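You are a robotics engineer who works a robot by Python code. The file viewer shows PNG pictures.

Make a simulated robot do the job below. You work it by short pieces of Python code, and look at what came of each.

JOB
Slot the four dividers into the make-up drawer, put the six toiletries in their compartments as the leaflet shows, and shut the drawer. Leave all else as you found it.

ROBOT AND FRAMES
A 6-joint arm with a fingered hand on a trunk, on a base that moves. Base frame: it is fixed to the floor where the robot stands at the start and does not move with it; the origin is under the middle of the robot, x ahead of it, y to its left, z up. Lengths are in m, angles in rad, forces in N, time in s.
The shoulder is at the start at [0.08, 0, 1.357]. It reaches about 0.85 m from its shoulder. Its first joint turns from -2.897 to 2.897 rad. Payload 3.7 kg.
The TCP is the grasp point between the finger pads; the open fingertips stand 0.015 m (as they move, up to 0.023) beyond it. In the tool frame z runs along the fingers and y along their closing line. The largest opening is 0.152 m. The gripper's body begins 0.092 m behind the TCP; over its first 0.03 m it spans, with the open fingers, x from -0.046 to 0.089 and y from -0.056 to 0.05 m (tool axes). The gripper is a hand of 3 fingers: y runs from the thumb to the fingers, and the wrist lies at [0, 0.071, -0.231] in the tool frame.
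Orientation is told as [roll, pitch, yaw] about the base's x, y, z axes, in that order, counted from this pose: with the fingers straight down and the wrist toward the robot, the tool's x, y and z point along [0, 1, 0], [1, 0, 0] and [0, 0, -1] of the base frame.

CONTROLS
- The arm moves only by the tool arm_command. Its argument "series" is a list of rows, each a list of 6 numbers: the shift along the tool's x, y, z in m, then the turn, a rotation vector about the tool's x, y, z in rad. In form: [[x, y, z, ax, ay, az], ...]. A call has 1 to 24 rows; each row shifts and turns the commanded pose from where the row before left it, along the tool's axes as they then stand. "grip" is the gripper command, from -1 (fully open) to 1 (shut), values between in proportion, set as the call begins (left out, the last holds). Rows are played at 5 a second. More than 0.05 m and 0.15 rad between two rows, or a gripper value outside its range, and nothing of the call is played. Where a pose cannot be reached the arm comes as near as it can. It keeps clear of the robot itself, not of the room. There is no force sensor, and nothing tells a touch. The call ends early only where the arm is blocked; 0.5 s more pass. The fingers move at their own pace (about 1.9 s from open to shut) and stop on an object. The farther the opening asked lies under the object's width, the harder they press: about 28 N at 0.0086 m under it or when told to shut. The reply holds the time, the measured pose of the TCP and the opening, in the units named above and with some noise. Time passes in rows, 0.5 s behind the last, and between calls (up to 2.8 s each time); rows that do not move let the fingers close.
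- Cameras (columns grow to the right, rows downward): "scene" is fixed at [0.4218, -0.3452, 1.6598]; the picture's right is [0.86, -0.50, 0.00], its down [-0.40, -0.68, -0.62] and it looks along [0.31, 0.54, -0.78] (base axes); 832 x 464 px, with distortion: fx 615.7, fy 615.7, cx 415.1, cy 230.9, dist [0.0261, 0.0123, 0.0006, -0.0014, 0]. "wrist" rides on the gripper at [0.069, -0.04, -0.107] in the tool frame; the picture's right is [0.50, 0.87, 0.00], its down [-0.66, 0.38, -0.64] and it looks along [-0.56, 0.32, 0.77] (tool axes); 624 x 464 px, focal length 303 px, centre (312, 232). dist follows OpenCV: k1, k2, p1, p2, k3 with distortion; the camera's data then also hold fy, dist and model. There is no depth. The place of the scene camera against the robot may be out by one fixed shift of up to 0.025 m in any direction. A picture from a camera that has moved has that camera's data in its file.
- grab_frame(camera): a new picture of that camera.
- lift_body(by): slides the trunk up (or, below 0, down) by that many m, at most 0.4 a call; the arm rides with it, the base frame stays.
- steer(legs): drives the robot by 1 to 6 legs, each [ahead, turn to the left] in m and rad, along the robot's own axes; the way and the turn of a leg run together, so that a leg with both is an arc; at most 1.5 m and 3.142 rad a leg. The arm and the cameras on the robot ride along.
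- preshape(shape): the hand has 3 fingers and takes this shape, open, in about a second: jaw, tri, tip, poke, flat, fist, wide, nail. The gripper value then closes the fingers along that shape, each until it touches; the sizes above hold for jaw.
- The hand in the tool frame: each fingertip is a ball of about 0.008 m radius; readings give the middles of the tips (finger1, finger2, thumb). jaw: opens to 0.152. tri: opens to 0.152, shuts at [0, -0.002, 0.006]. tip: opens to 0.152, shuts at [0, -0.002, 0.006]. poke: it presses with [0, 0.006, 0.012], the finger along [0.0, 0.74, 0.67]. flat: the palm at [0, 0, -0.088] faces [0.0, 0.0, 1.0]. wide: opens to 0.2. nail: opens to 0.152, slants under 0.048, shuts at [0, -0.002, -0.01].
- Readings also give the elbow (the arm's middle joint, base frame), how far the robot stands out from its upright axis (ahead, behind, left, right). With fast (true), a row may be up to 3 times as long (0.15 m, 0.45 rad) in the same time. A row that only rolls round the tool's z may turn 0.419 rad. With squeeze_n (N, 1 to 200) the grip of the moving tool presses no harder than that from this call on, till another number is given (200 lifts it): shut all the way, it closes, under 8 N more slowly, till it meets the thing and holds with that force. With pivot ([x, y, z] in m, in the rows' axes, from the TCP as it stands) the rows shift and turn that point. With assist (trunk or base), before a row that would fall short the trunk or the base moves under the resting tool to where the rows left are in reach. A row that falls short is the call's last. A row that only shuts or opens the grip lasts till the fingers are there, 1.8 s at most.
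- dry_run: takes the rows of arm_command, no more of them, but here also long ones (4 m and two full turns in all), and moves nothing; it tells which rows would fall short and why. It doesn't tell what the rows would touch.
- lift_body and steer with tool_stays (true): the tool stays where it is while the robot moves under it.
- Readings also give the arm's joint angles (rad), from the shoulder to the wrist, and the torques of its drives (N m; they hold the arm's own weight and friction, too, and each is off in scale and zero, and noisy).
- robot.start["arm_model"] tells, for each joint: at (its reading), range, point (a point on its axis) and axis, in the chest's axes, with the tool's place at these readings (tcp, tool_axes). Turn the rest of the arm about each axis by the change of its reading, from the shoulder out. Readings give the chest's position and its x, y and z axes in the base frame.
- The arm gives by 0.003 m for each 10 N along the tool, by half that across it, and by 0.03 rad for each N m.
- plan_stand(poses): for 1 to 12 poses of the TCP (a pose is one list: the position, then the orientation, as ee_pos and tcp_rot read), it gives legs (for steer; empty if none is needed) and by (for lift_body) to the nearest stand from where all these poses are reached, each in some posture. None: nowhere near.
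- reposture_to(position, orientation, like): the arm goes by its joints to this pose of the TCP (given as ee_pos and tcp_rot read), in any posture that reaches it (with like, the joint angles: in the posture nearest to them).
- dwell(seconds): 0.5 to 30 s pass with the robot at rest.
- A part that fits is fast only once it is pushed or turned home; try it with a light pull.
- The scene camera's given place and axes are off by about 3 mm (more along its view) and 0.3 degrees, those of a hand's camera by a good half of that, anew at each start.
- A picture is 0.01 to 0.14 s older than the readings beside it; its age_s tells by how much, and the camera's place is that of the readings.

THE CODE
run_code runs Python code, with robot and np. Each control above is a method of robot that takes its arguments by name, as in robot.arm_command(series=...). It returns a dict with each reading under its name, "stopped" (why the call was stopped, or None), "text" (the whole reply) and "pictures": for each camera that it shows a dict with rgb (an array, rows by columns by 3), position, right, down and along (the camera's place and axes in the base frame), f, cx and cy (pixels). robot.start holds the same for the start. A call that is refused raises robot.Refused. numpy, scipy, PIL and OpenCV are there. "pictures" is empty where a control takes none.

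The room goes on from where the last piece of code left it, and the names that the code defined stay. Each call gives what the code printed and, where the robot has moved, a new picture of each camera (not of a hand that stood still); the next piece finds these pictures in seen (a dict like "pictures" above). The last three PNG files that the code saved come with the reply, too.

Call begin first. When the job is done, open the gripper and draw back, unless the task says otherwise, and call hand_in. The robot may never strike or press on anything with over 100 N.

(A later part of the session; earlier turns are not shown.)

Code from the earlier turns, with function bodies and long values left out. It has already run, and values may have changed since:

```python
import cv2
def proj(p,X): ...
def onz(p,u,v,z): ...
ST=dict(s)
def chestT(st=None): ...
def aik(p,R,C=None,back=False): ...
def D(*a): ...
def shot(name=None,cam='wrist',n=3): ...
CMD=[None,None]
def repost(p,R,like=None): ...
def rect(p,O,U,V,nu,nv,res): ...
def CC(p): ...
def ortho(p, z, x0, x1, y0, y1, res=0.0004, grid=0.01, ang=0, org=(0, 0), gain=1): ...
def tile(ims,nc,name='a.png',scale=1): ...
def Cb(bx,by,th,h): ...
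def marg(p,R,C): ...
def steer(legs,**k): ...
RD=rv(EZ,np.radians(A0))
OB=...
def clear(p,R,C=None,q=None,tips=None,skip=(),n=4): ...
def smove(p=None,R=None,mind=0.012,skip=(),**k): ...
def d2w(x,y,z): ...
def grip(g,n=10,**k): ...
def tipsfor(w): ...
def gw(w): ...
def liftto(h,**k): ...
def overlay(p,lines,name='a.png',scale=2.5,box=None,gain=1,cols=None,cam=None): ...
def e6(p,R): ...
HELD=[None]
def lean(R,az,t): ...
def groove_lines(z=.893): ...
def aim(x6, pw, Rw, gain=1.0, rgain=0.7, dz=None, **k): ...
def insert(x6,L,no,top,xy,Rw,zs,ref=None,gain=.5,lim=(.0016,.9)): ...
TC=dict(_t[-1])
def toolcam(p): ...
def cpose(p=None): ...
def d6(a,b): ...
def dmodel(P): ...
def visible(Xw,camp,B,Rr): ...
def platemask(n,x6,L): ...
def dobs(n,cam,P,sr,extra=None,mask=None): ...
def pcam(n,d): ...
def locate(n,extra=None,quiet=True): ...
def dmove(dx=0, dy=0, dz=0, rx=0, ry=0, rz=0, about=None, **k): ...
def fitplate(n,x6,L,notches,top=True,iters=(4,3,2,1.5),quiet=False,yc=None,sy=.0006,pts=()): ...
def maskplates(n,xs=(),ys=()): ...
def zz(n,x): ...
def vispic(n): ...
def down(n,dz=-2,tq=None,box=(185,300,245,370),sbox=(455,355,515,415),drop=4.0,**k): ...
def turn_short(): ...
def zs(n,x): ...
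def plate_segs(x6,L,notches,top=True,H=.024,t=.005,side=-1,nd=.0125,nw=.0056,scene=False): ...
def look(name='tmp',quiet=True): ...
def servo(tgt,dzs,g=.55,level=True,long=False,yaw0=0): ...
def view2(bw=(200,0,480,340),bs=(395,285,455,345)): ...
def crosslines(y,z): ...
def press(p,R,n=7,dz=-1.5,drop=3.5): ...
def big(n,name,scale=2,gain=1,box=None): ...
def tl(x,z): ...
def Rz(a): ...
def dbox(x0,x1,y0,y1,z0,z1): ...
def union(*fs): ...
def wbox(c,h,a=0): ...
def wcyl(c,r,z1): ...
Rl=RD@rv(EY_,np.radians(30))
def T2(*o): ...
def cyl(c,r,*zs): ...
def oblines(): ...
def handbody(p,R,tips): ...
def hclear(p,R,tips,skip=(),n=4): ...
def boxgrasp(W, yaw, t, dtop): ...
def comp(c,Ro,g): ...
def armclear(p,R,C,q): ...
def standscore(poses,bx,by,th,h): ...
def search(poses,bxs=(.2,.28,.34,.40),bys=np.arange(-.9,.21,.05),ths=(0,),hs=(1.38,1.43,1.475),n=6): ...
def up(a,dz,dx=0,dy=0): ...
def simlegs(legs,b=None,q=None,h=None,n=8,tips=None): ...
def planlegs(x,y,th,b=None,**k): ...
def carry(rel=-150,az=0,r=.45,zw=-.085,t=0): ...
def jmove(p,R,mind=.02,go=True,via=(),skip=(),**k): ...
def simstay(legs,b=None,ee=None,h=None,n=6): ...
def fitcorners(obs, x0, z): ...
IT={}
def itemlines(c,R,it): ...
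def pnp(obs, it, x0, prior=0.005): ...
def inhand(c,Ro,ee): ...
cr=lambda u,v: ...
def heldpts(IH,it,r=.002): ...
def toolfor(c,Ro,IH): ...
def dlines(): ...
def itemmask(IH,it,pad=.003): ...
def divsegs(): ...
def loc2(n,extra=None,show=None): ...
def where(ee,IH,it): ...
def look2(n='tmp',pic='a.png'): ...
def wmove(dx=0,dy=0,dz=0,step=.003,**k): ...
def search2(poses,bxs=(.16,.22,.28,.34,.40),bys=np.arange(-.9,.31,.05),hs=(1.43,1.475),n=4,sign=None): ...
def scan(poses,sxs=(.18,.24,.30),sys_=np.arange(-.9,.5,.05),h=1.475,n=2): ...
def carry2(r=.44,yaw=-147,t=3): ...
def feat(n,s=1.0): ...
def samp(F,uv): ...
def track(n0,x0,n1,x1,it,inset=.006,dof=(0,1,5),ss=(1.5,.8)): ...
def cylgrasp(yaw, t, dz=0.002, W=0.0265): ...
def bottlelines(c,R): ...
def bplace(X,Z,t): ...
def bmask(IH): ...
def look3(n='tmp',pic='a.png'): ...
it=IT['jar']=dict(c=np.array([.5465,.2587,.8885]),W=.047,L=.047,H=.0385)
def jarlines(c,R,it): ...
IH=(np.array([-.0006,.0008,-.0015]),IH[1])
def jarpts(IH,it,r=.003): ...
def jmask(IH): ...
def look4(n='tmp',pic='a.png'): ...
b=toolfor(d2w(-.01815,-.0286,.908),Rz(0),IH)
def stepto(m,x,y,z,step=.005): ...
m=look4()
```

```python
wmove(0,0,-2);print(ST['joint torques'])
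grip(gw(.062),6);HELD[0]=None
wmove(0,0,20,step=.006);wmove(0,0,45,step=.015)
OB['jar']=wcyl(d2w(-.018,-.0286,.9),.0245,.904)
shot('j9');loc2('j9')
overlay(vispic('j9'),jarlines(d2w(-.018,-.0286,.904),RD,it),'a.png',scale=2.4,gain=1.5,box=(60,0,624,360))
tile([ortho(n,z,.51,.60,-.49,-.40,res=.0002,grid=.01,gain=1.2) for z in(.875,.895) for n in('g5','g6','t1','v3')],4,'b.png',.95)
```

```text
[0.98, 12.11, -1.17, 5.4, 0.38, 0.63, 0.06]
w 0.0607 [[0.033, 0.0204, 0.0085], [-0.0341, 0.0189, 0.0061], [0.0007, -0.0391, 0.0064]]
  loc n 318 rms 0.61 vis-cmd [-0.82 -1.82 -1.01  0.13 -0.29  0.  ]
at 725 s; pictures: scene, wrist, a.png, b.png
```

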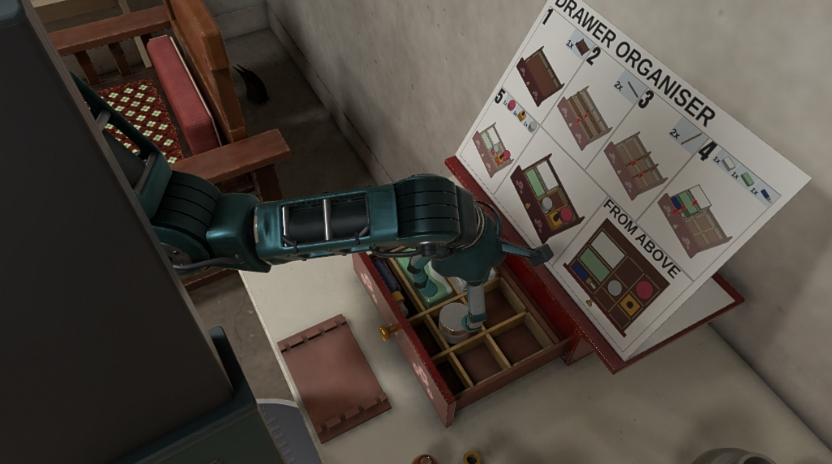

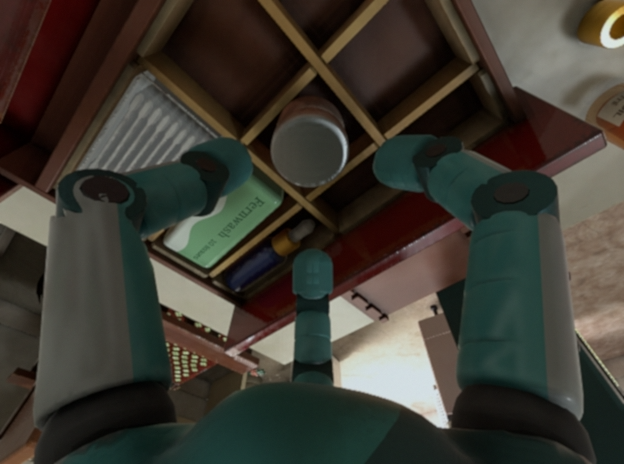

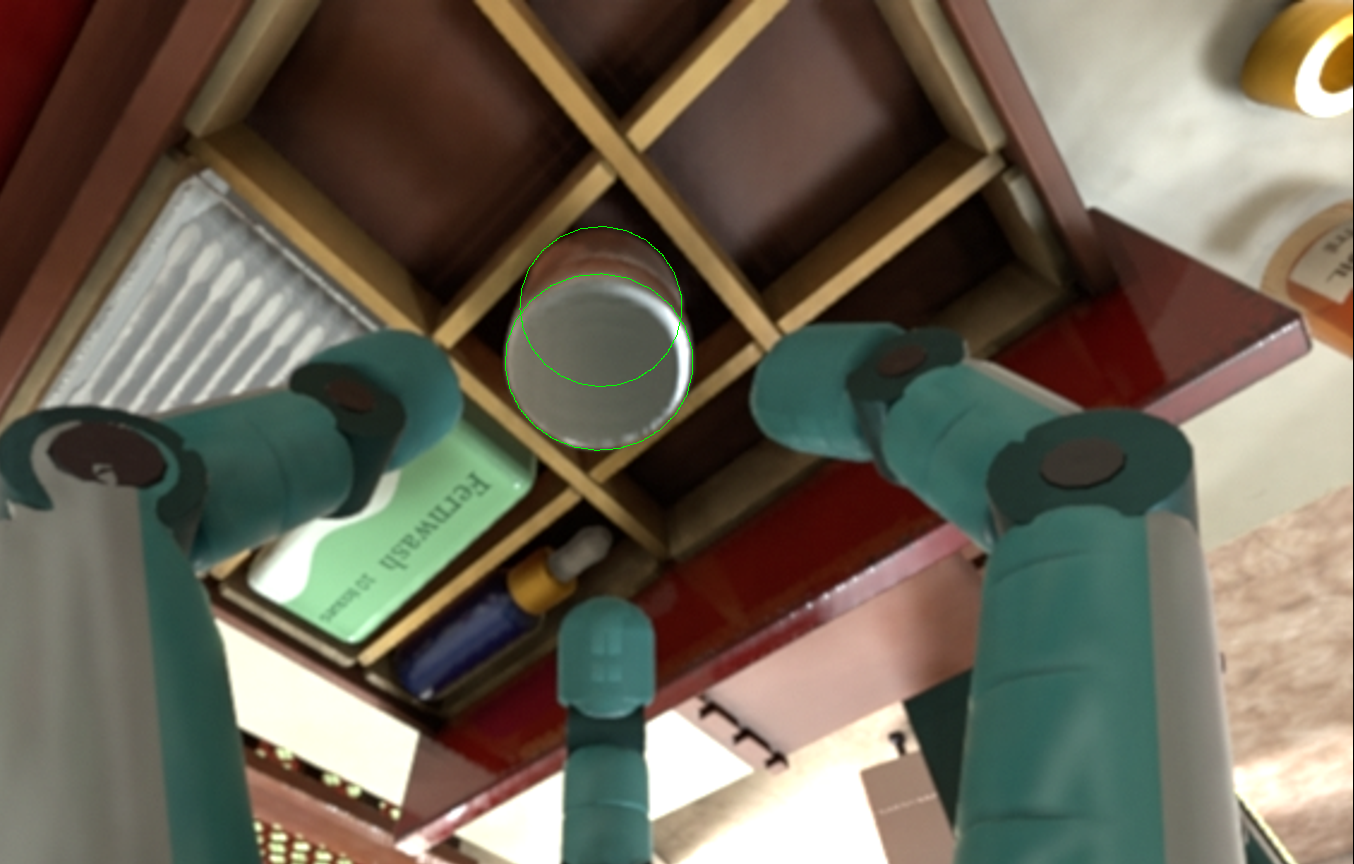

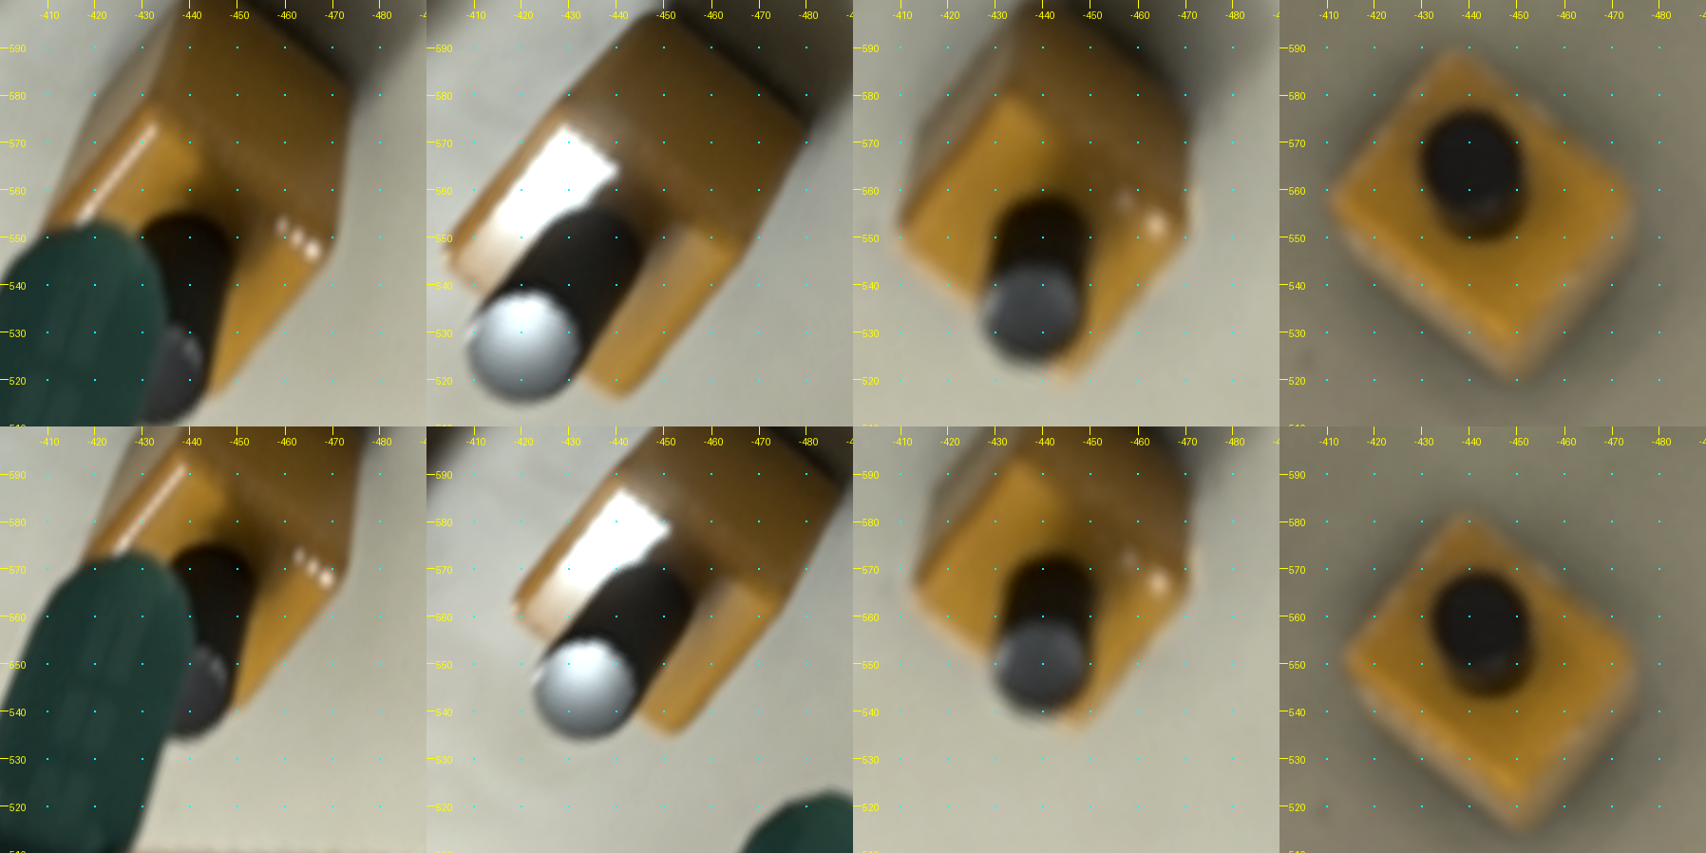

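```python
for n,uv in(('b1',(200,100)),('b1',(215,10)),('b3',(94,120)),('b3',(88,10))):
    P=onz(CC(n),*uv,.85);print(n,P.round(3),round(P@RD[:,0],4))
OB['wall']=lambda P:1.051-(P@RD[:,0])
OB['pink']=wcyl((.98,-.403),.027,.88)
def jargrasp(yaw,t,W,dtop,az=0):
    R=lean(D(0,0,yaw),az,t);T=tipsfor(W)@R.T
    return np.array([-T[:,0].mean(),-T[:,1].mean(),-dtop-T[:,2].max()]),R,W
def search3(poses,bxs=(.34,.38,.42),bys=np.arange(-.8,.15,.04),hs=(1.36,1.42,1.475),n=2):
    for sign in(1,-1):
        out=[]
        for bx in bxs:
            for by in bys:
                for h in hs:
                    s=standscore(poses,bx,by,0,h)
                    if s[0]<=0: continue
                    q7=np.array([aik(p,R,Cb(bx,by,0,h))[0][1][6] for p,R in poses])
                    if min(q7*sign)>0: out.append((round(float(s[0]),2),round(float(s[1]),2),round(s[2][0],3),s[2][1],bx,round(float(by),2),h))
        if out: print('    sign',sign,sorted(out)[::-1][:n])
for yaw,t in((120,0),(120,5),(135,0),(135,5),(150,6),(165,10),(180,10),(200,10),(215,12)):
    g=jargrasp(yaw,t,.052,.007);a=comp((.98,-.403,.88),np.eye(3),g)
    print(yaw,t,hclear(*a,tipsfor(.072),('pink','table'),4));search3([a,up(a,.08)])
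```

```text
b1 [ 1.048 -0.209  0.85 ] 1.0539
b1 [ 1.046 -0.306  0.85 ] 1.0553
b3 [ 1.047 -0.251  0.85 ] 1.0546
b3 [ 1.046 -0.305  0.85 ] 1.0555
120 0 [(6.2, 'palm', 'wall'), (8.2, 'wrist', 'wall'), (17.7, 'fing', 'wall'), (27.7, 'cam', 'leaflet2')]
    sign -1 [(0.77, 0.21, 0.031, 'steel', 0.42, -0.12, 1.42), (0.68, 0.23, 0.027, 'steel', 0.42, -0.24, 1.475)]
120 5 [(17.6, 'palm', 'wall'), (20.5, 'wrist', 'wall'), (22.3, 'fing', 'wall'), (25.4, 'cam', 'leaflet2')]
    sign -1 [(0.68, 0.17, 0.028, 'steel', 0.42, -0.08, 1.42), (0.6, 0.15, 0.029, 'steel', 0.42, -0.16, 1.475)]
135 0 [(6.2, 'palm', 'wall'), (6.3, 'fing', 'wall'), (8.2, 'wrist', 'wall'), (20.9, 'cam', 'leaflet2')]
    sign -1 [(0.59, 0.22, 0.024, 'steel', 0.42, -0.2, 1.475), (0.59, 0.18, 0.024, 'steel', 0.42, -0.52, 1.475)]
135 5 [(10.9, 'fing', 'wall'), (17.6, 'palm', 'wall'), (18.7, 'cam', 'leaflet2'), (20.5, 'wrist', 'wall')]
    sign -1 [(0.37, 0.21, 0.015, 'steel', 0.42, -0.16, 1.475), (0.36, 0.1, 0.014, 'steel', 0.42, -0.08, 1.42)]
150 6 [(3.3, 'fing', 'wall'), (17.1, 'cam', 'leaflet2'), (19.9, 'palm', 'wall'), (22.9, 'wrist', 'wall')]
    sign 1 [(0.08, 0.02, 0.009, 'steel', 0.42, -0.04, 1.42), (0.06, 0.08, 0.002, 'steel', 0.42, 0.0, 1.36)]
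    sign -1 [(0.23, 0.1, 0.009, 'steel', 0.42, -0.68, 1.42), (0.2, 0.14, 0.008, 'steel', 0.42, -0.6, 1.475)]
165 10 [(2.2, 'fing', 'wall'), (4.5, 'wrist', 'steel'), (20.1, 'cam', 'leaflet2'), (28.9, 'palm', 'wall')]
    sign -1 [(0.11, 0.07, 0.004, 'steel', 0.42, -0.72, 1.42), (0.07, 0.13, 0.003, 'steel', 0.42, -0.76, 1.36)]
180 10 [(0.8, 'fing', 'wall'), (10.2, 'wrist', 'steel'), (10.5, 'cam', 'wall'), (28.9, 'palm', 'wall')]
    sign -1 [(0.26, 0.49, 0.01, 'steel', 0.42, -0.72, 1.36), (0.26, 0.26, 0.01, 'steel', 0.42, -0.76, 1.36)]
200 10 [(-10.7, 'cam', 'wall'), (4.8, 'fing', 'wall'), (25.2, 'wrist', 'steel'), (28.9, 'palm', 'wall')]
    sign 1 [(0.36, 0.09, 0.016, 'steel', 0.34, -0.48, 1.475), (0.29, 0.11, 0.012, 'steel', 0.34, -0.44, 1.475)]
    sign -1 [(0.7, 0.24, 0.028, 'steel', 0.42, -0.76, 1.36), (0.7, 0.23, 0.028, 'steel', 0.42, -0.72, 1.42)]
215 12 [(-16.8, 'cam', 'wall'), (14.0, 'fing', 'wall'), (29.1, 'wrist', 'steel'), (33.4, 'palm', 'wall')]
    sign 1 [(0.84, 0.22, 0.034, 'steel', 0.34, -0.6, 1.42), (0.81, 0.27, 0.032, 'steel', 0.38, -0.56, 1.475)]
    sign -1 [(0.02, 0.01, 0.022, 'leaflet2', 0.42, -0.8, 1.36)]
at 725 s; pictures: none, as the robot has not moved
```

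```python
OB['wall']=lambda P:1.053-(P@RD[:,0])
for yaw,t in((108,4),(114,3),(120,3)):
    g=jargrasp(yaw,t,.052,.007);a=comp((.98,-.403,.88),np.eye(3),g)
    print(yaw,t,hclear(*a,tipsfor(.072),('pink','table'),4));search3([a,up(a,.08),up(a,.16)],bxs=(.40,.43),bys=np.arange(-.3,.05,.03),hs=(1.38,1.41,1.44,1.475),n=3)
g=jargrasp(114,3,.052,.007)
for dy in(0,6,15,25):
    b=comp(d2w(.0476,-.096,.908),Rz(dy),g);print('place',114+dy,hclear(*b,tipsfor(.062),(),4),[np.round(standscore([b,up(b,.1)],.42,-.12,0,h)[:2],2).tolist() for h in(1.42,1.475)])
```

```text
108 4 [(16.8, 'fing', 'wall'), (17.3, 'palm', 'wall'), (20.0, 'wrist', 'wall'), (34.7, 'cam', 'leaflet2')]
    sign -1 [(0.82, 0.26, 0.033, 'steel', 0.43, -0.06, 1.38), (0.82, 0.25, 0.033, 'steel', 0.43, -0.09, 1.41), (0.81, 0.2, 0.035, 'steel', 0.43, -0.12, 1.44)]
114 3 [(15.0, 'palm', 'wall'), (17.6, 'wrist', 'wall'), (20.6, 'fing', 'wall'), (30.3, 'cam', 'leaflet2')]
    sign -1 [(0.81, 0.22, 0.032, 'steel', 0.43, -0.12, 1.44), (0.8, 0.2, 0.032, 'steel', 0.43, -0.18, 1.475), (0.76, 0.27, 0.03, 'steel', 0.43, -0.06, 1.38)]
120 3 [(15.0, 'palm', 'wall'), (17.6, 'wrist', 'wall'), (22.4, 'fing', 'wall'), (26.3, 'cam', 'leaflet2')]
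    sign -1 [(0.68, 0.25, 0.027, 'steel', 0.43, -0.12, 1.44), (0.67, 0.24, 0.027, 'steel', 0.43, -0.18, 1.475), (0.63, 0.29, 0.025, 'steel', 0.43, -0.09, 1.41)]
place 114 [(-5.9, 'fing', 'drawer'), (0.4, 'fing', 'div'), (15.6, 'fing', 'case'), (32.7, 'fing', 'leaflet')] [[-0.13, -0.13], [0.1, 0.03]]
place 120 [(-5.6, 'fing', 'drawer'), (0.4, 'fing', 'div'), (17.3, 'fing', 'case'), (34.5, 'fing', 'leaflet')] [[-0.07, -0.07], [0.37, 0.09]]
place 129 [(-2.7, 'fing', 'drawer'), (0.4, 'fing', 'div'), (10.3, 'fing', 'case'), (27.4, 'fing', 'leaflet')] [[0.07, 0.02], [0.76, 0.19]]
place 139 [(-0.2, 'fing', 'drawer'), (0.4, 'fing', 'div'), (3.4, 'fing', 'case'), (20.6, 'fing', 'leaflet')] [[0.44, 0.11], [1.2, 0.3]]
at 725 s; pictures: none, as the robot has not moved
```

```python
p1,R1=carry(-140,az=0,r=.44,zw=-.14);print(p1)
jmove(p1,R1,via=[(CMD[0]+[-.01,.02,.06],CMD[1]),(np.array([.62,.45,1.10]),D(0,0,255))],mind=.03)
p2,R2=carry(140,az=0,r=.44,zw=-.14);print(p2,aik(p2,R2)[0])
repost(p2,R2)
```

```text
[0.246  0.7059 1.1024]
q [ 0.    0.56  0.    1.66  0.43 -1.64  2.6 ] clear [(0.053, 'fing', 'front'), (0.07, 'fing', 'jar'), (0.08, 'fing', 'case')] max tilt 0
err mm [ 2.5 -1.3  0.2] deg [-0.19  0.14  0.08] t 735.2 ee [0.2485, 0.7046, 1.1026] rpy deg [ -0.23  -0.06 -49.45] w 0.0607 q [0.007, 0.555, 0.0, 1.663, 0.433, -1.646, 2.597] chest [0.2965, 0.1321, 1.4729] base [0.2984, 0.1327, 1.58]
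[0.3374 0.7066 1.1024] (np.float64(0.36397971166143406), array([ 0.0005,  0.5588,  0.    ,  1.663 , -0.4274, -1.6432, -2.6039]))
err mm [-0.  -0.9  0.5] deg [0.08 0.01 0.04] t 742.2 ee [0.3374, 0.7057, 1.1029] rpy deg [  -0.06    0.06 -129.49] w 0.0606 q [0.002, 0.555, 0.0, 1.663, -0.424, -1.641, -2.606] chest [0.296, 0.1322, 1.4729] base [0.2984, 0.1327, 1.58]
at 742 s; pictures: scene, wrist
```

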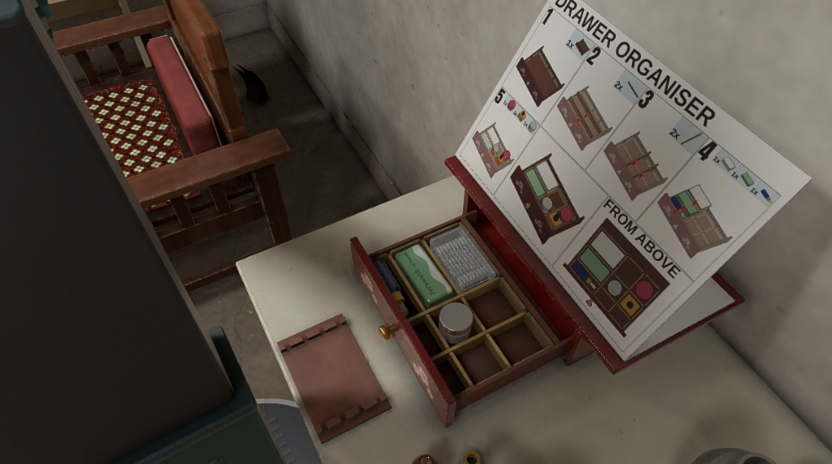

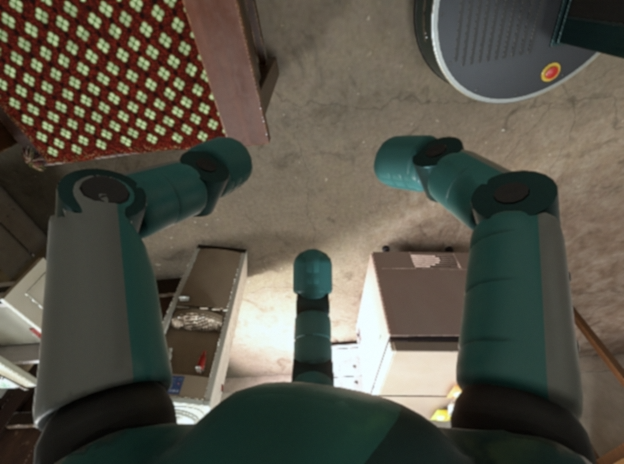

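```python
print(simlegs([[-.232,0]]))
steer([[-.232,0]])
p,R=np.array([.78,-.06,1.09]),lean(D(0,0,135),0,3)
jmove(p,R,via=[carry(140,az=-45,r=.44,zw=-.13)],mind=.03)
legs=[[0,np.radians(-95)]];s=simstay(legs,n=10);print(s);assert s[0]>.08
steer(legs,tool_stays=True)
```

```text
([(0.046, 'column', 'table'), (0.287, 'fing', 'table'), (0.316, 'upper', 'rack'), (0.321, 'fore', 'rack')], array([ 0.2979, -0.0998,  1.5791]))
t 745.1 ee [0.3375, 0.477, 1.1016] rpy deg [  -0.06    0.   -129.03] w 0.0606 q [0.002, 0.555, 0.0, 1.663, -0.424, -1.641, -2.606] chest [0.2992, -0.0984, 1.4742] base [0.2991, -0.0955, 1.585]
base [ 0.2992 -0.0984] 90.80216871919716
q [ 1.57  0.48  0.    1.73 -0.48 -1.63 -2.5 ] clear [(0.082, 'fing', 'leaflet'), (0.124, 'fing', 'case'), (0.135, 'palm', 'leaflet')] max tilt 3
err mm [-3.5 -1.3  2.9] deg [-0.08  0.08 -0.21] t 752.8 ee [0.7765, -0.0613, 1.0929] rpy deg [ -2.01   2.12 134.76] w 0.0606 q [1.569, 0.482, 0.0, 1.751, -0.483, -1.642, -2.508] chest [0.2995, -0.0981, 1.4742] base [0.2991, -0.0955, 1.585]
(np.float64(0.17), np.float64(0.2), {'handle': 0.117, 'column': 0.06}, array([ 0.3  , -0.098, -0.073]))
t 767.2 ee [0.7771, -0.0678, 1.0934] rpy deg [ -2.12   2.41 134.01] w 0.0606 q [-0.344, 0.314, 0.0, 2.042, -0.639, -1.843, -2.414] chest [0.2985, -0.0985, 1.4737] base [0.2979, -0.0954, -0.087]
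base [ 0.2985 -0.0985] -4.991084004340705
at 767 s; pictures: scene, wrist
```

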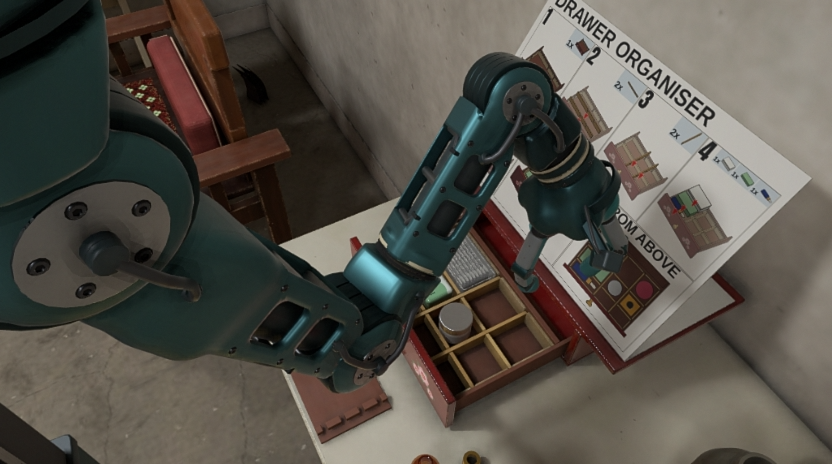

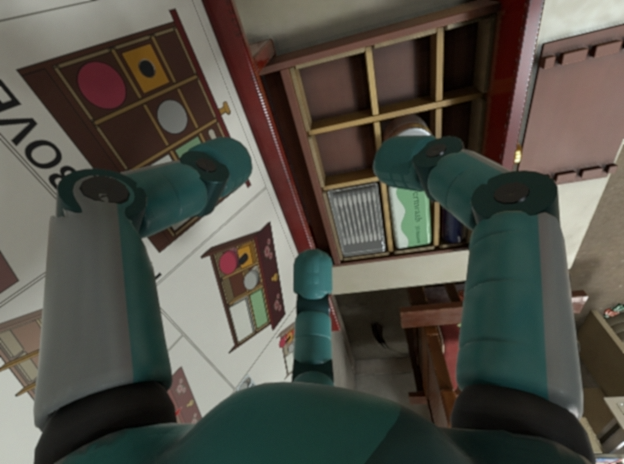

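```python
shot('l5')
ims=[]
for n in('l5','s0'):
    O=d2w(.120,-.001,.953)+Rl@[0,-.03,.14];im,_=rect(CC(n),O,-RD[:,1],-Rl[:,2],850,650,.0002);ims.append(np.clip(im*1.3,0,255).astype(np.uint8))
tile(ims,2,'a.png')
g=jargrasp(112,3,.052,.007);a=comp((.98,-.403,.88),np.eye(3),g)
p,R=np.array([.86,-.28,1.15]),lean(D(0,0,125),-10,6)
print(simstay([[.125,0]],ee=(p,R)))
jmove(p,R,via=[(np.array([.80,-.2,1.14]),lean(D(0,0,128),0,5))],go=False)
for h in(1.42,1.45,1.475): print(h,[np.round(standscore([up(a,dz)],.423,-.11,-5,h)[1],2) for dz in(0,.1,.2,.26)],standscore([a],.423,-.11,-5,h)[2])
```

```text
(np.float64(0.11), np.float64(0.09), {'flask': 0.064, 'column': 0.084}, array([ 0.423, -0.109, -0.087]))
q [ 0.18  0.61  0.    1.75 -0.42 -1.68 -2.61] clear [(0.073, 'fing', 'leaflet'), (0.076, 'fing', 'steel'), (0.079, 'upper', 'flask')] max tilt 6
1.42 [np.float64(0.25), np.float64(0.6), np.float64(0.45), np.float64(0.31)] (0.0290764042473935, 'steel')
1.45 [np.float64(0.08), np.float64(0.59), np.float64(0.51), np.float64(0.37)] (0.043031758496508275, 'steel')
1.475 [np.int64(-9), np.float64(0.48), np.float64(0.54), np.float64(0.43)] (9, '')
at 767 s; pictures: a.png
```

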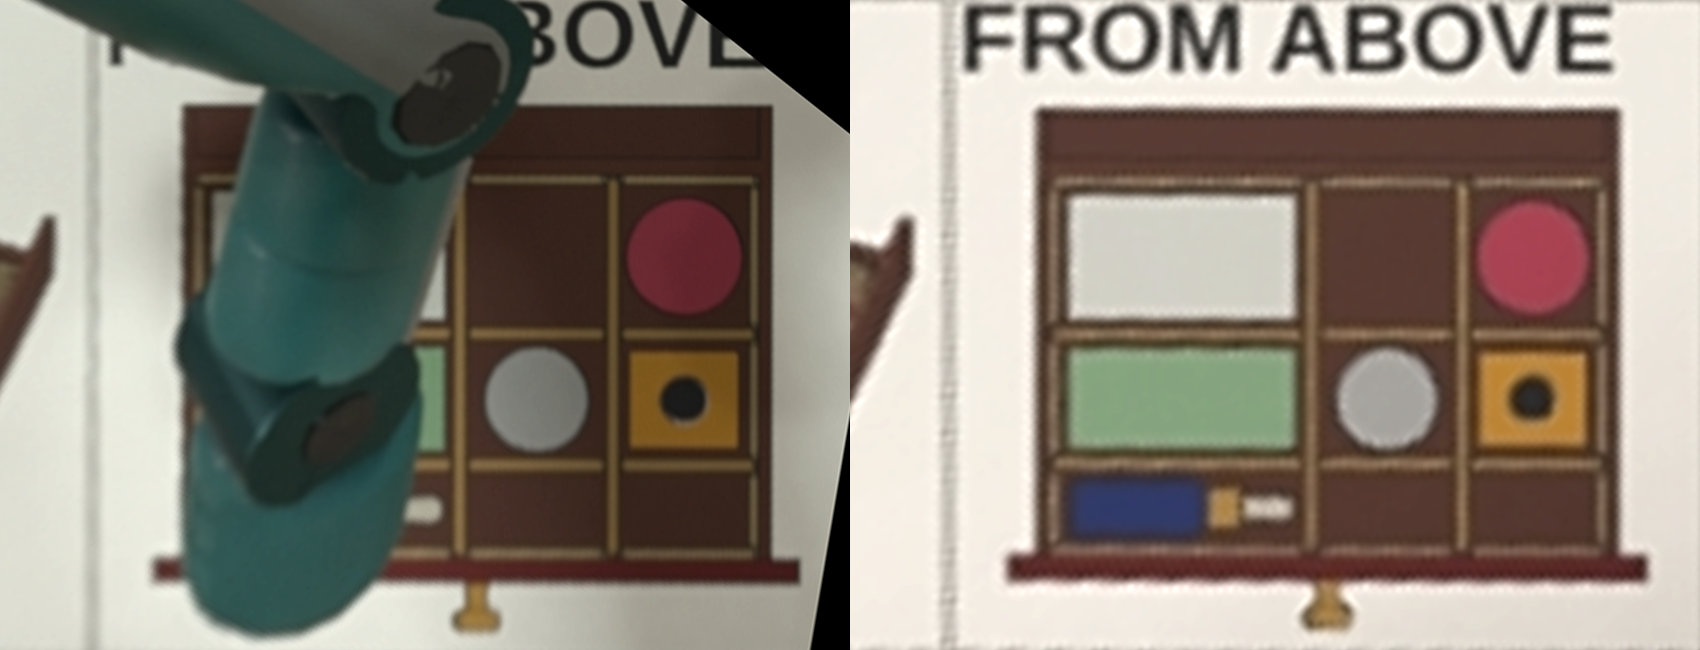

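```python
jmove(p,R,via=[(np.array([.80,-.2,1.14]),lean(D(0,0,128),0,5))],mind=.03)
steer([[.125,0]],tool_stays=True)
via=[(a[0]+[-.03,.02,.27],lean(D(0,0,116),0,5))]
P=jmove(*up(a,.20,dx=-.008),via=via,go=False)
```

```text
q [ 0.18  0.61  0.    1.75 -0.42 -1.68 -2.61] clear [(0.073, 'fing', 'leaflet'), (0.076, 'fing', 'steel'), (0.079, 'upper', 'flask')] max tilt 6
err mm [0.7 0.3 1.2] deg [-0.15 -0.09  0.18] t 769.5 ee [0.8607, -0.2797, 1.1512] rpy deg [ -4.24   4.41 125.02] w 0.0606 q [0.178, 0.607, 0.0, 1.751, -0.419, -1.67, -2.615] chest [0.2974, -0.0967, 1.4743] base [0.2978, -0.0954, -0.087]
t 773.4 ee [0.8635, -0.2778, 1.1503] rpy deg [ -4.3    4.41 125.31] w 0.0606 q [0.248, 0.347, 0.0, 2.269, -0.394, -1.89, -2.759] chest [0.4236, -0.1076, 1.4744] base [0.4205, -0.11, -0.077]
base [ 0.4236 -0.1076] -4.628980607050054
q [ 0.4   0.65  0.    1.38 -0.42 -1.43 -2.48] clear [(0.023, 'palm', 'wall'), (0.026, 'wrist', 'wall'), (0.028, 'fing', 'wall')] max tilt 6
at 773 s; pictures: scene, wrist
```

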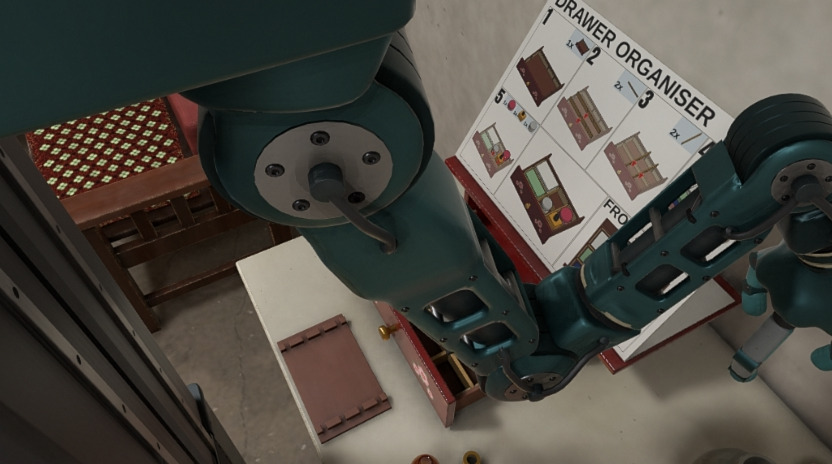

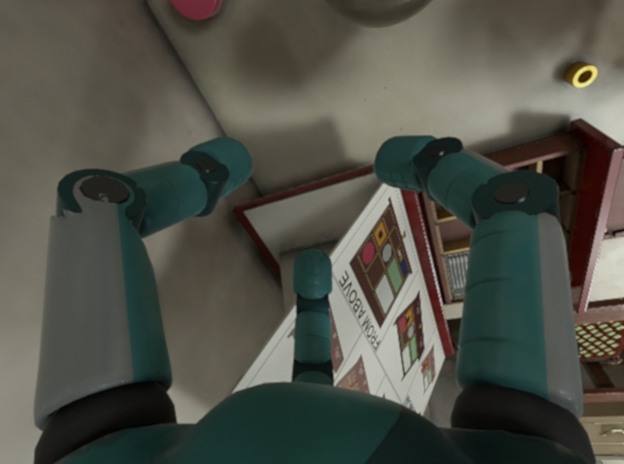

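```python
jmove(*via[0],mind=.03,step=.03);shot('p3')
liftto(1.432,tool_stays=True)
jmove(*up(a,.13,dx=-.02,dy=.012),mind=.02,step=.025);shot('p4')
tile([ortho(n,z,.935,1.025,-.445,-.355,res=.0002,grid=.01,gain=1.4) for z in(.875,.885) for n in('p3','p4','v3')],3,'a.png',1.1)
print(CC('p3')['position'],CC('p4')['position'])
```

```text
q [ 0.4   0.64  0.    1.69 -0.36 -1.66 -2.63] clear [(0.05, 'palm', 'wall'), (0.053, 'wrist', 'wall'), (0.055, 'fing', 'wall')] max tilt 6
err mm [0.2 0.4 0.2] deg [-0.26  0.16 -0.07] t 775.3 ee [0.9499, -0.3826, 1.1481] rpy deg [ -4.24   2.35 115.85] w 0.0606 q [0.396, 0.635, 0.0, 1.689, -0.367, -1.658, -2.634] chest [0.4236, -0.1073, 1.4744] base [0.4205, -0.11, -0.077]
t 777.2 ee [0.9507, -0.3833, 1.1475] rpy deg [ -4.24   2.35 115.85] w 0.0606 q [0.396, 0.714, 0.0, 1.724, -0.372, -1.763, -2.676] chest [0.4251, -0.1092, 1.4328] base [0.4205, -0.11, -0.077]
q [ 0.39  0.57  0.    1.42 -0.42 -1.4  -2.46] clear [(0.035, 'palm', 'wall'), (0.037, 'wrist', 'wall'), (0.039, 'fing', 'wall')] max tilt 4
err mm [-0.7  0.1  0.1] deg [ 0.31 -0.21  0.39] t 779.4 ee [0.959, -0.3909, 1.008] rpy deg [ -3.09   0.92 112.36] w 0.0606 q [0.393, 0.571, 0.0, 1.414, -0.414, -1.393, -2.466] chest [0.4251, -0.1092, 1.4328] base [0.4205, -0.11, -0.077]
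[ 0.8971 -0.4511  1.2523] [ 0.906  -0.4567  1.1138]
at 779 s; pictures: scene, wrist, a.png
```

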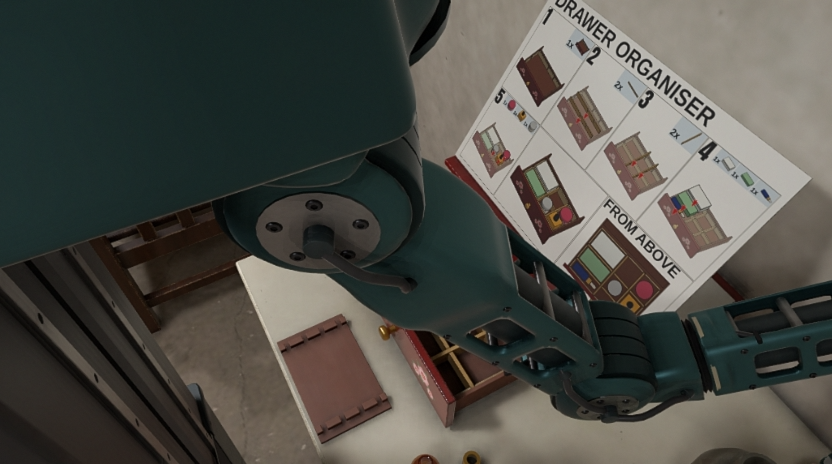

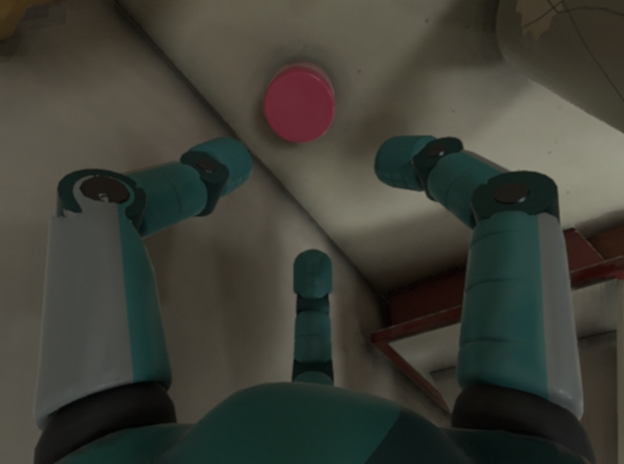

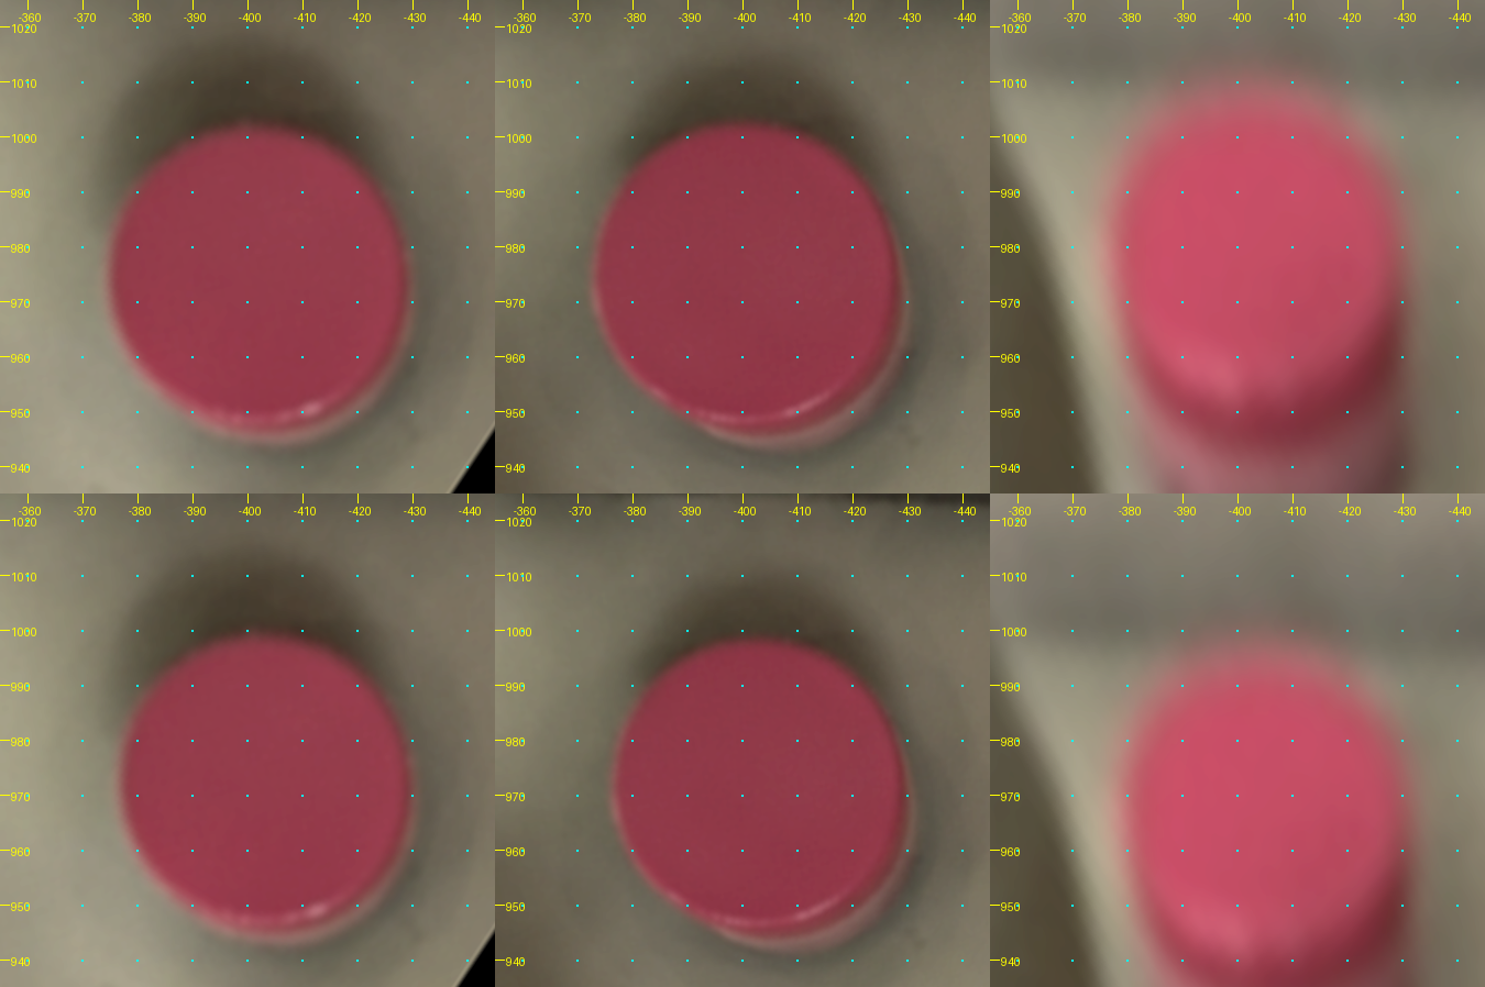

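```python
it=IT['pink']=dict(c=np.array([.973,-.4027,.884]),W=.053,L=.053,H=.034)
OB['pink']=wcyl(it['c'],.0265,.884)
g=jargrasp(113,1.5,.053,.007);a=comp(it['c'],np.eye(3),g)
grip(gw(.074),2)
print(clear(*a,n=7),marg(*a,chestT()))
smove(*up(a,.07),step=.015,mind=.008)
smove(*up(a,.03),step=.01,mind=.008);print(ST['joint torques'])
shot('p5');overlay('p5',jarlines(it['c'],np.eye(3),it),'a.png',scale=3.5,gain=1.8,box=(170,40,470,300));
```

```text
w 0.073 [[0.0385, 0.0222, 0.0068], [-0.0391, 0.0231, 0.0063], [-0.0001, -0.0446, 0.0058]]
[(0.01, 'fing', 'pink'), (0.017, 'fing', 'table'), (0.019, 'palm', 'wall'), (0.021, 'wrist', 'wall'), (0.026, 'fing', 'wall'), (0.033, 'cam', 'leaflet2'), (0.034, 'fore', 'steel')] 0.23428873633412062
clear [(0.019, 'palm', 'wall'), (0.021, 'wrist', 'wall')]
err mm [-1.8  0.9  2. ] deg [ 0.05 -0.22 -0.18] t 781.9 ee [0.971, -0.4018, 0.9545] rpy deg [ -1.6    0.63 112.82] w 0.0731 q [0.393, 0.604, 0.0, 1.147, -0.447, -1.192, -2.388] chest [0.4249, -0.1091, 1.4328] base [0.4205, -0.11, -0.077]
clear [(0.019, 'fing', 'pink'), (0.019, 'palm', 'wall')]
err mm [ 1.8  1.5 -0.1] deg [ 0.05 -0.22 -0.18] t 783.4 ee [0.9746, -0.4012, 0.9124] rpy deg [ -1.6    0.63 112.82] w 0.0731 q [0.393, 0.618, 0.0, 0.958, -0.485, -1.037, -2.3] chest [0.425, -0.1091, 1.4328] base [0.4205, -0.11, -0.077]
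[1.25, 15.26, -1.34, 5.42, -0.3, 0.59, 0.06]
at 783 s; pictures: scene, wrist, a.png
```

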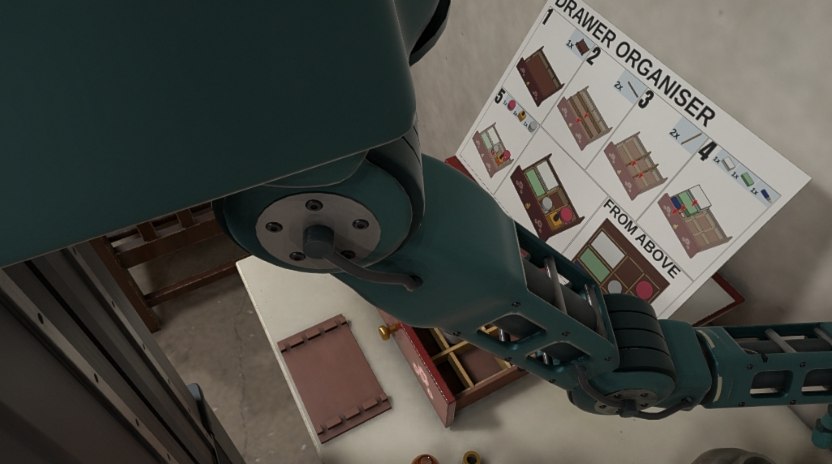

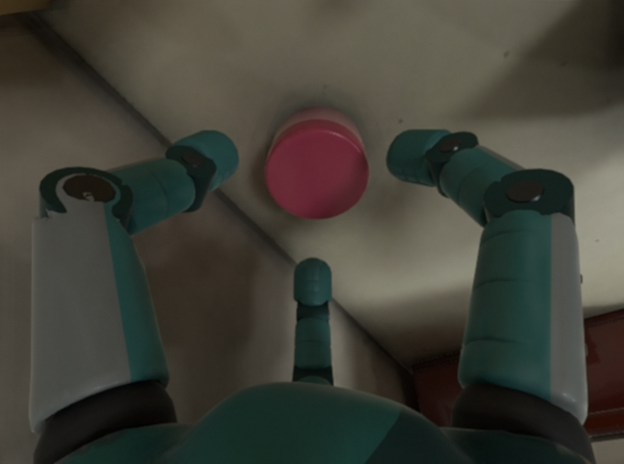

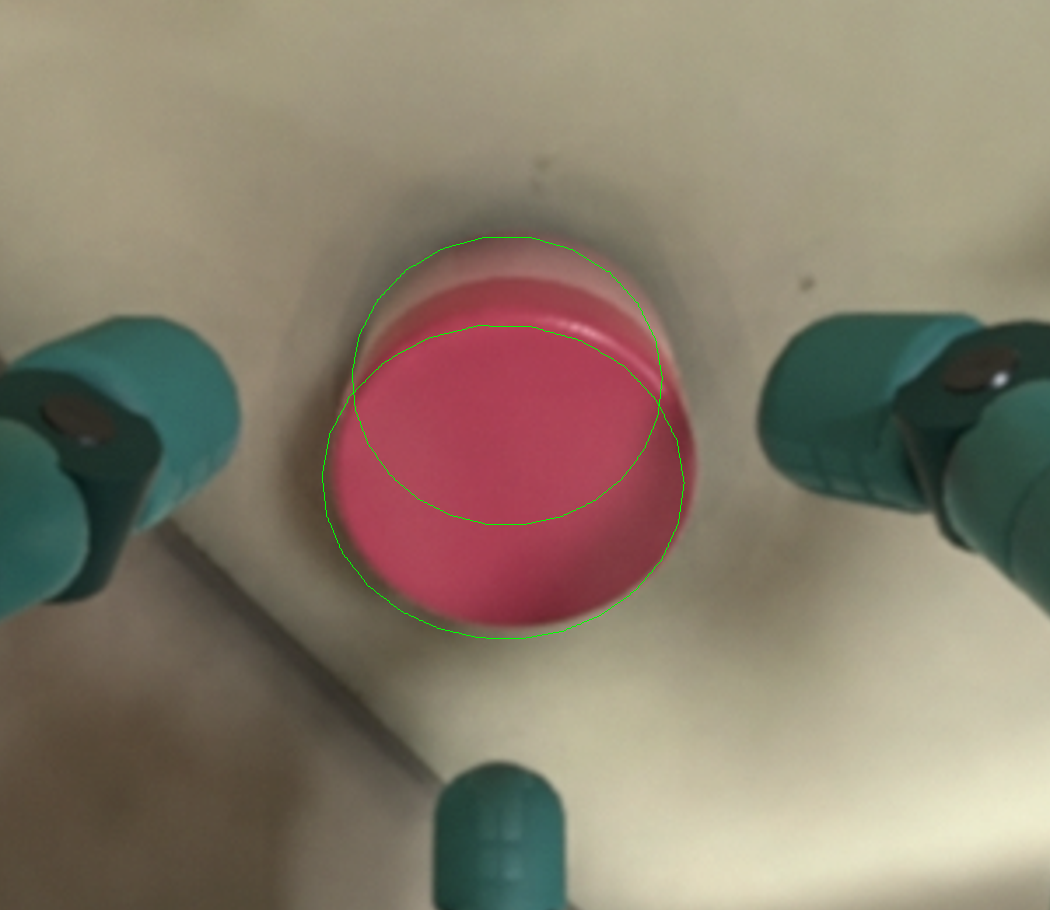

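```python
it['c']=it['c']+[-.0014,.001,-.002];it['H']=.032;OB['pink']=wcyl(it['c'],.0265,.882)
a=comp(it['c']+[0,-.001,0],np.eye(3),g)
smove(*a,step=.006,mind=.004);print(ST['joint torques']);shot('p6')
grip(1,8,squeeze_n=12);print(ST['joint torques']);shot('p7')
tile([overlay(n,jarlines(it['c'],np.eye(3),it),None,scale=3.5,gain=1.8,box=(190,90,440,300)) for n in('p6','p7')],2,'a.png')
```

```text
clear [(0.009, 'fing', 'pink'), (0.015, 'fing', 'table')]
err mm [2.7 2.6 1.7] deg [ 0.05 -0.22 -0.18] t 785.3 ee [0.9741, -0.4001, 0.8822] rpy deg [ -1.6    0.63 112.82] w 0.0731 q [0.391, 0.646, 0.0, 0.787, -0.534, -0.915, -2.215] chest [0.4251, -0.1092, 1.4328] base [0.4205, -0.11, -0.077]
[1.06, 15.34, -1.32, 5.36, -0.26, 0.56, 0.07]
w 0.0489 [[0.0267, 0.0163, 0.0055], [-0.0283, 0.0163, 0.0058], [-0.0001, -0.0325, 0.006]]
[1.05, 16.16, -0.93, 5.1, -0.29, 0.62, 0.04]
at 788 s; pictures: scene, wrist, a.png
```

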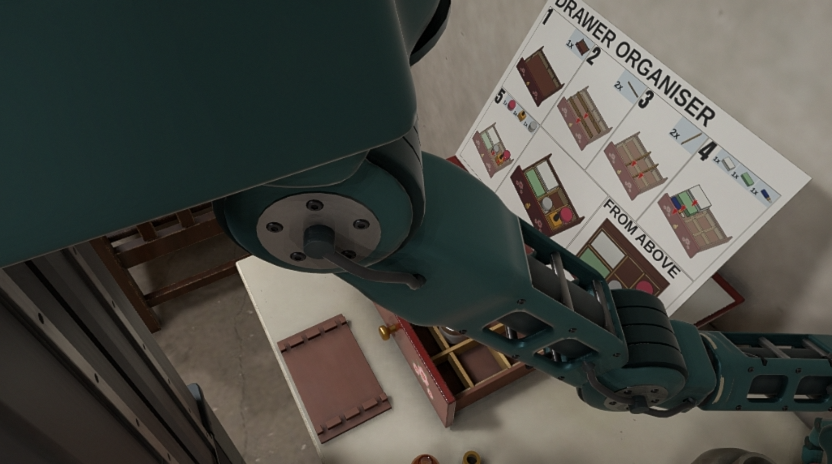

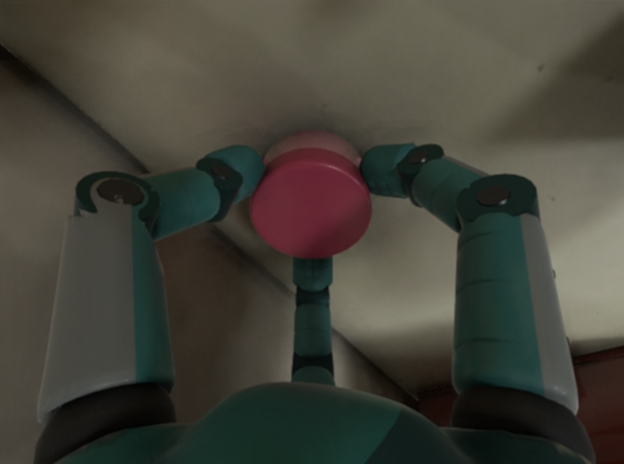

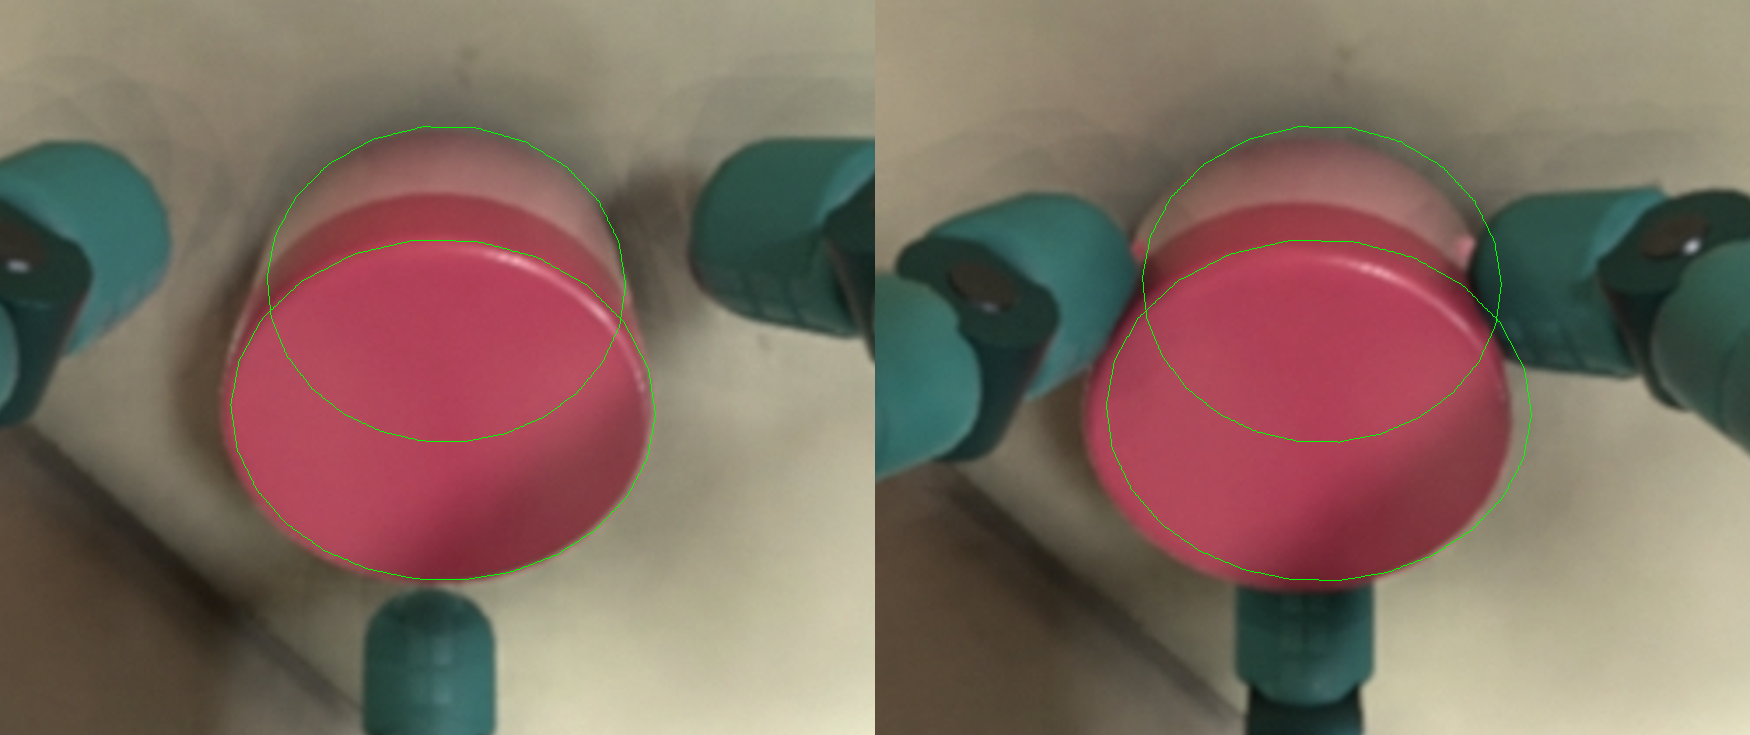

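```python
OB.pop('pink')
smove(CMD[0]+[-.005,.002,.04],step=.008,mind=.002);print(ST['fingertips']);shot('p8')
IH=(np.array([-.0006,-.0004,-.0008]),g[1].T);HELD[0]=jarpts(IH,it)
overlay('p8',jarlines(*IH,it),'a.png',scale=4,gain=1.8,box=(190,90,440,300),cam=TC);
```

```text
clear [(0.016, 'fing', 'table'), (0.02, 'palm', 'wall')]
err mm [2.5 0.9 1.1] deg [ 0.05 -0.22 -0.18] t 790.4 ee [0.9689, -0.3998, 0.9216] rpy deg [ -1.6    0.63 112.82] w 0.0488 q [0.394, 0.588, 0.0, 1.049, -0.469, -1.091, -2.334] chest [0.4252, -0.1092, 1.4328] base [0.4205, -0.11, -0.077]
[[0.0267, 0.0163, 0.0055], [-0.0283, 0.0163, 0.0058], [-0.0001, -0.0325, 0.006]]
at 790 s; pictures: scene, wrist, a.png
```

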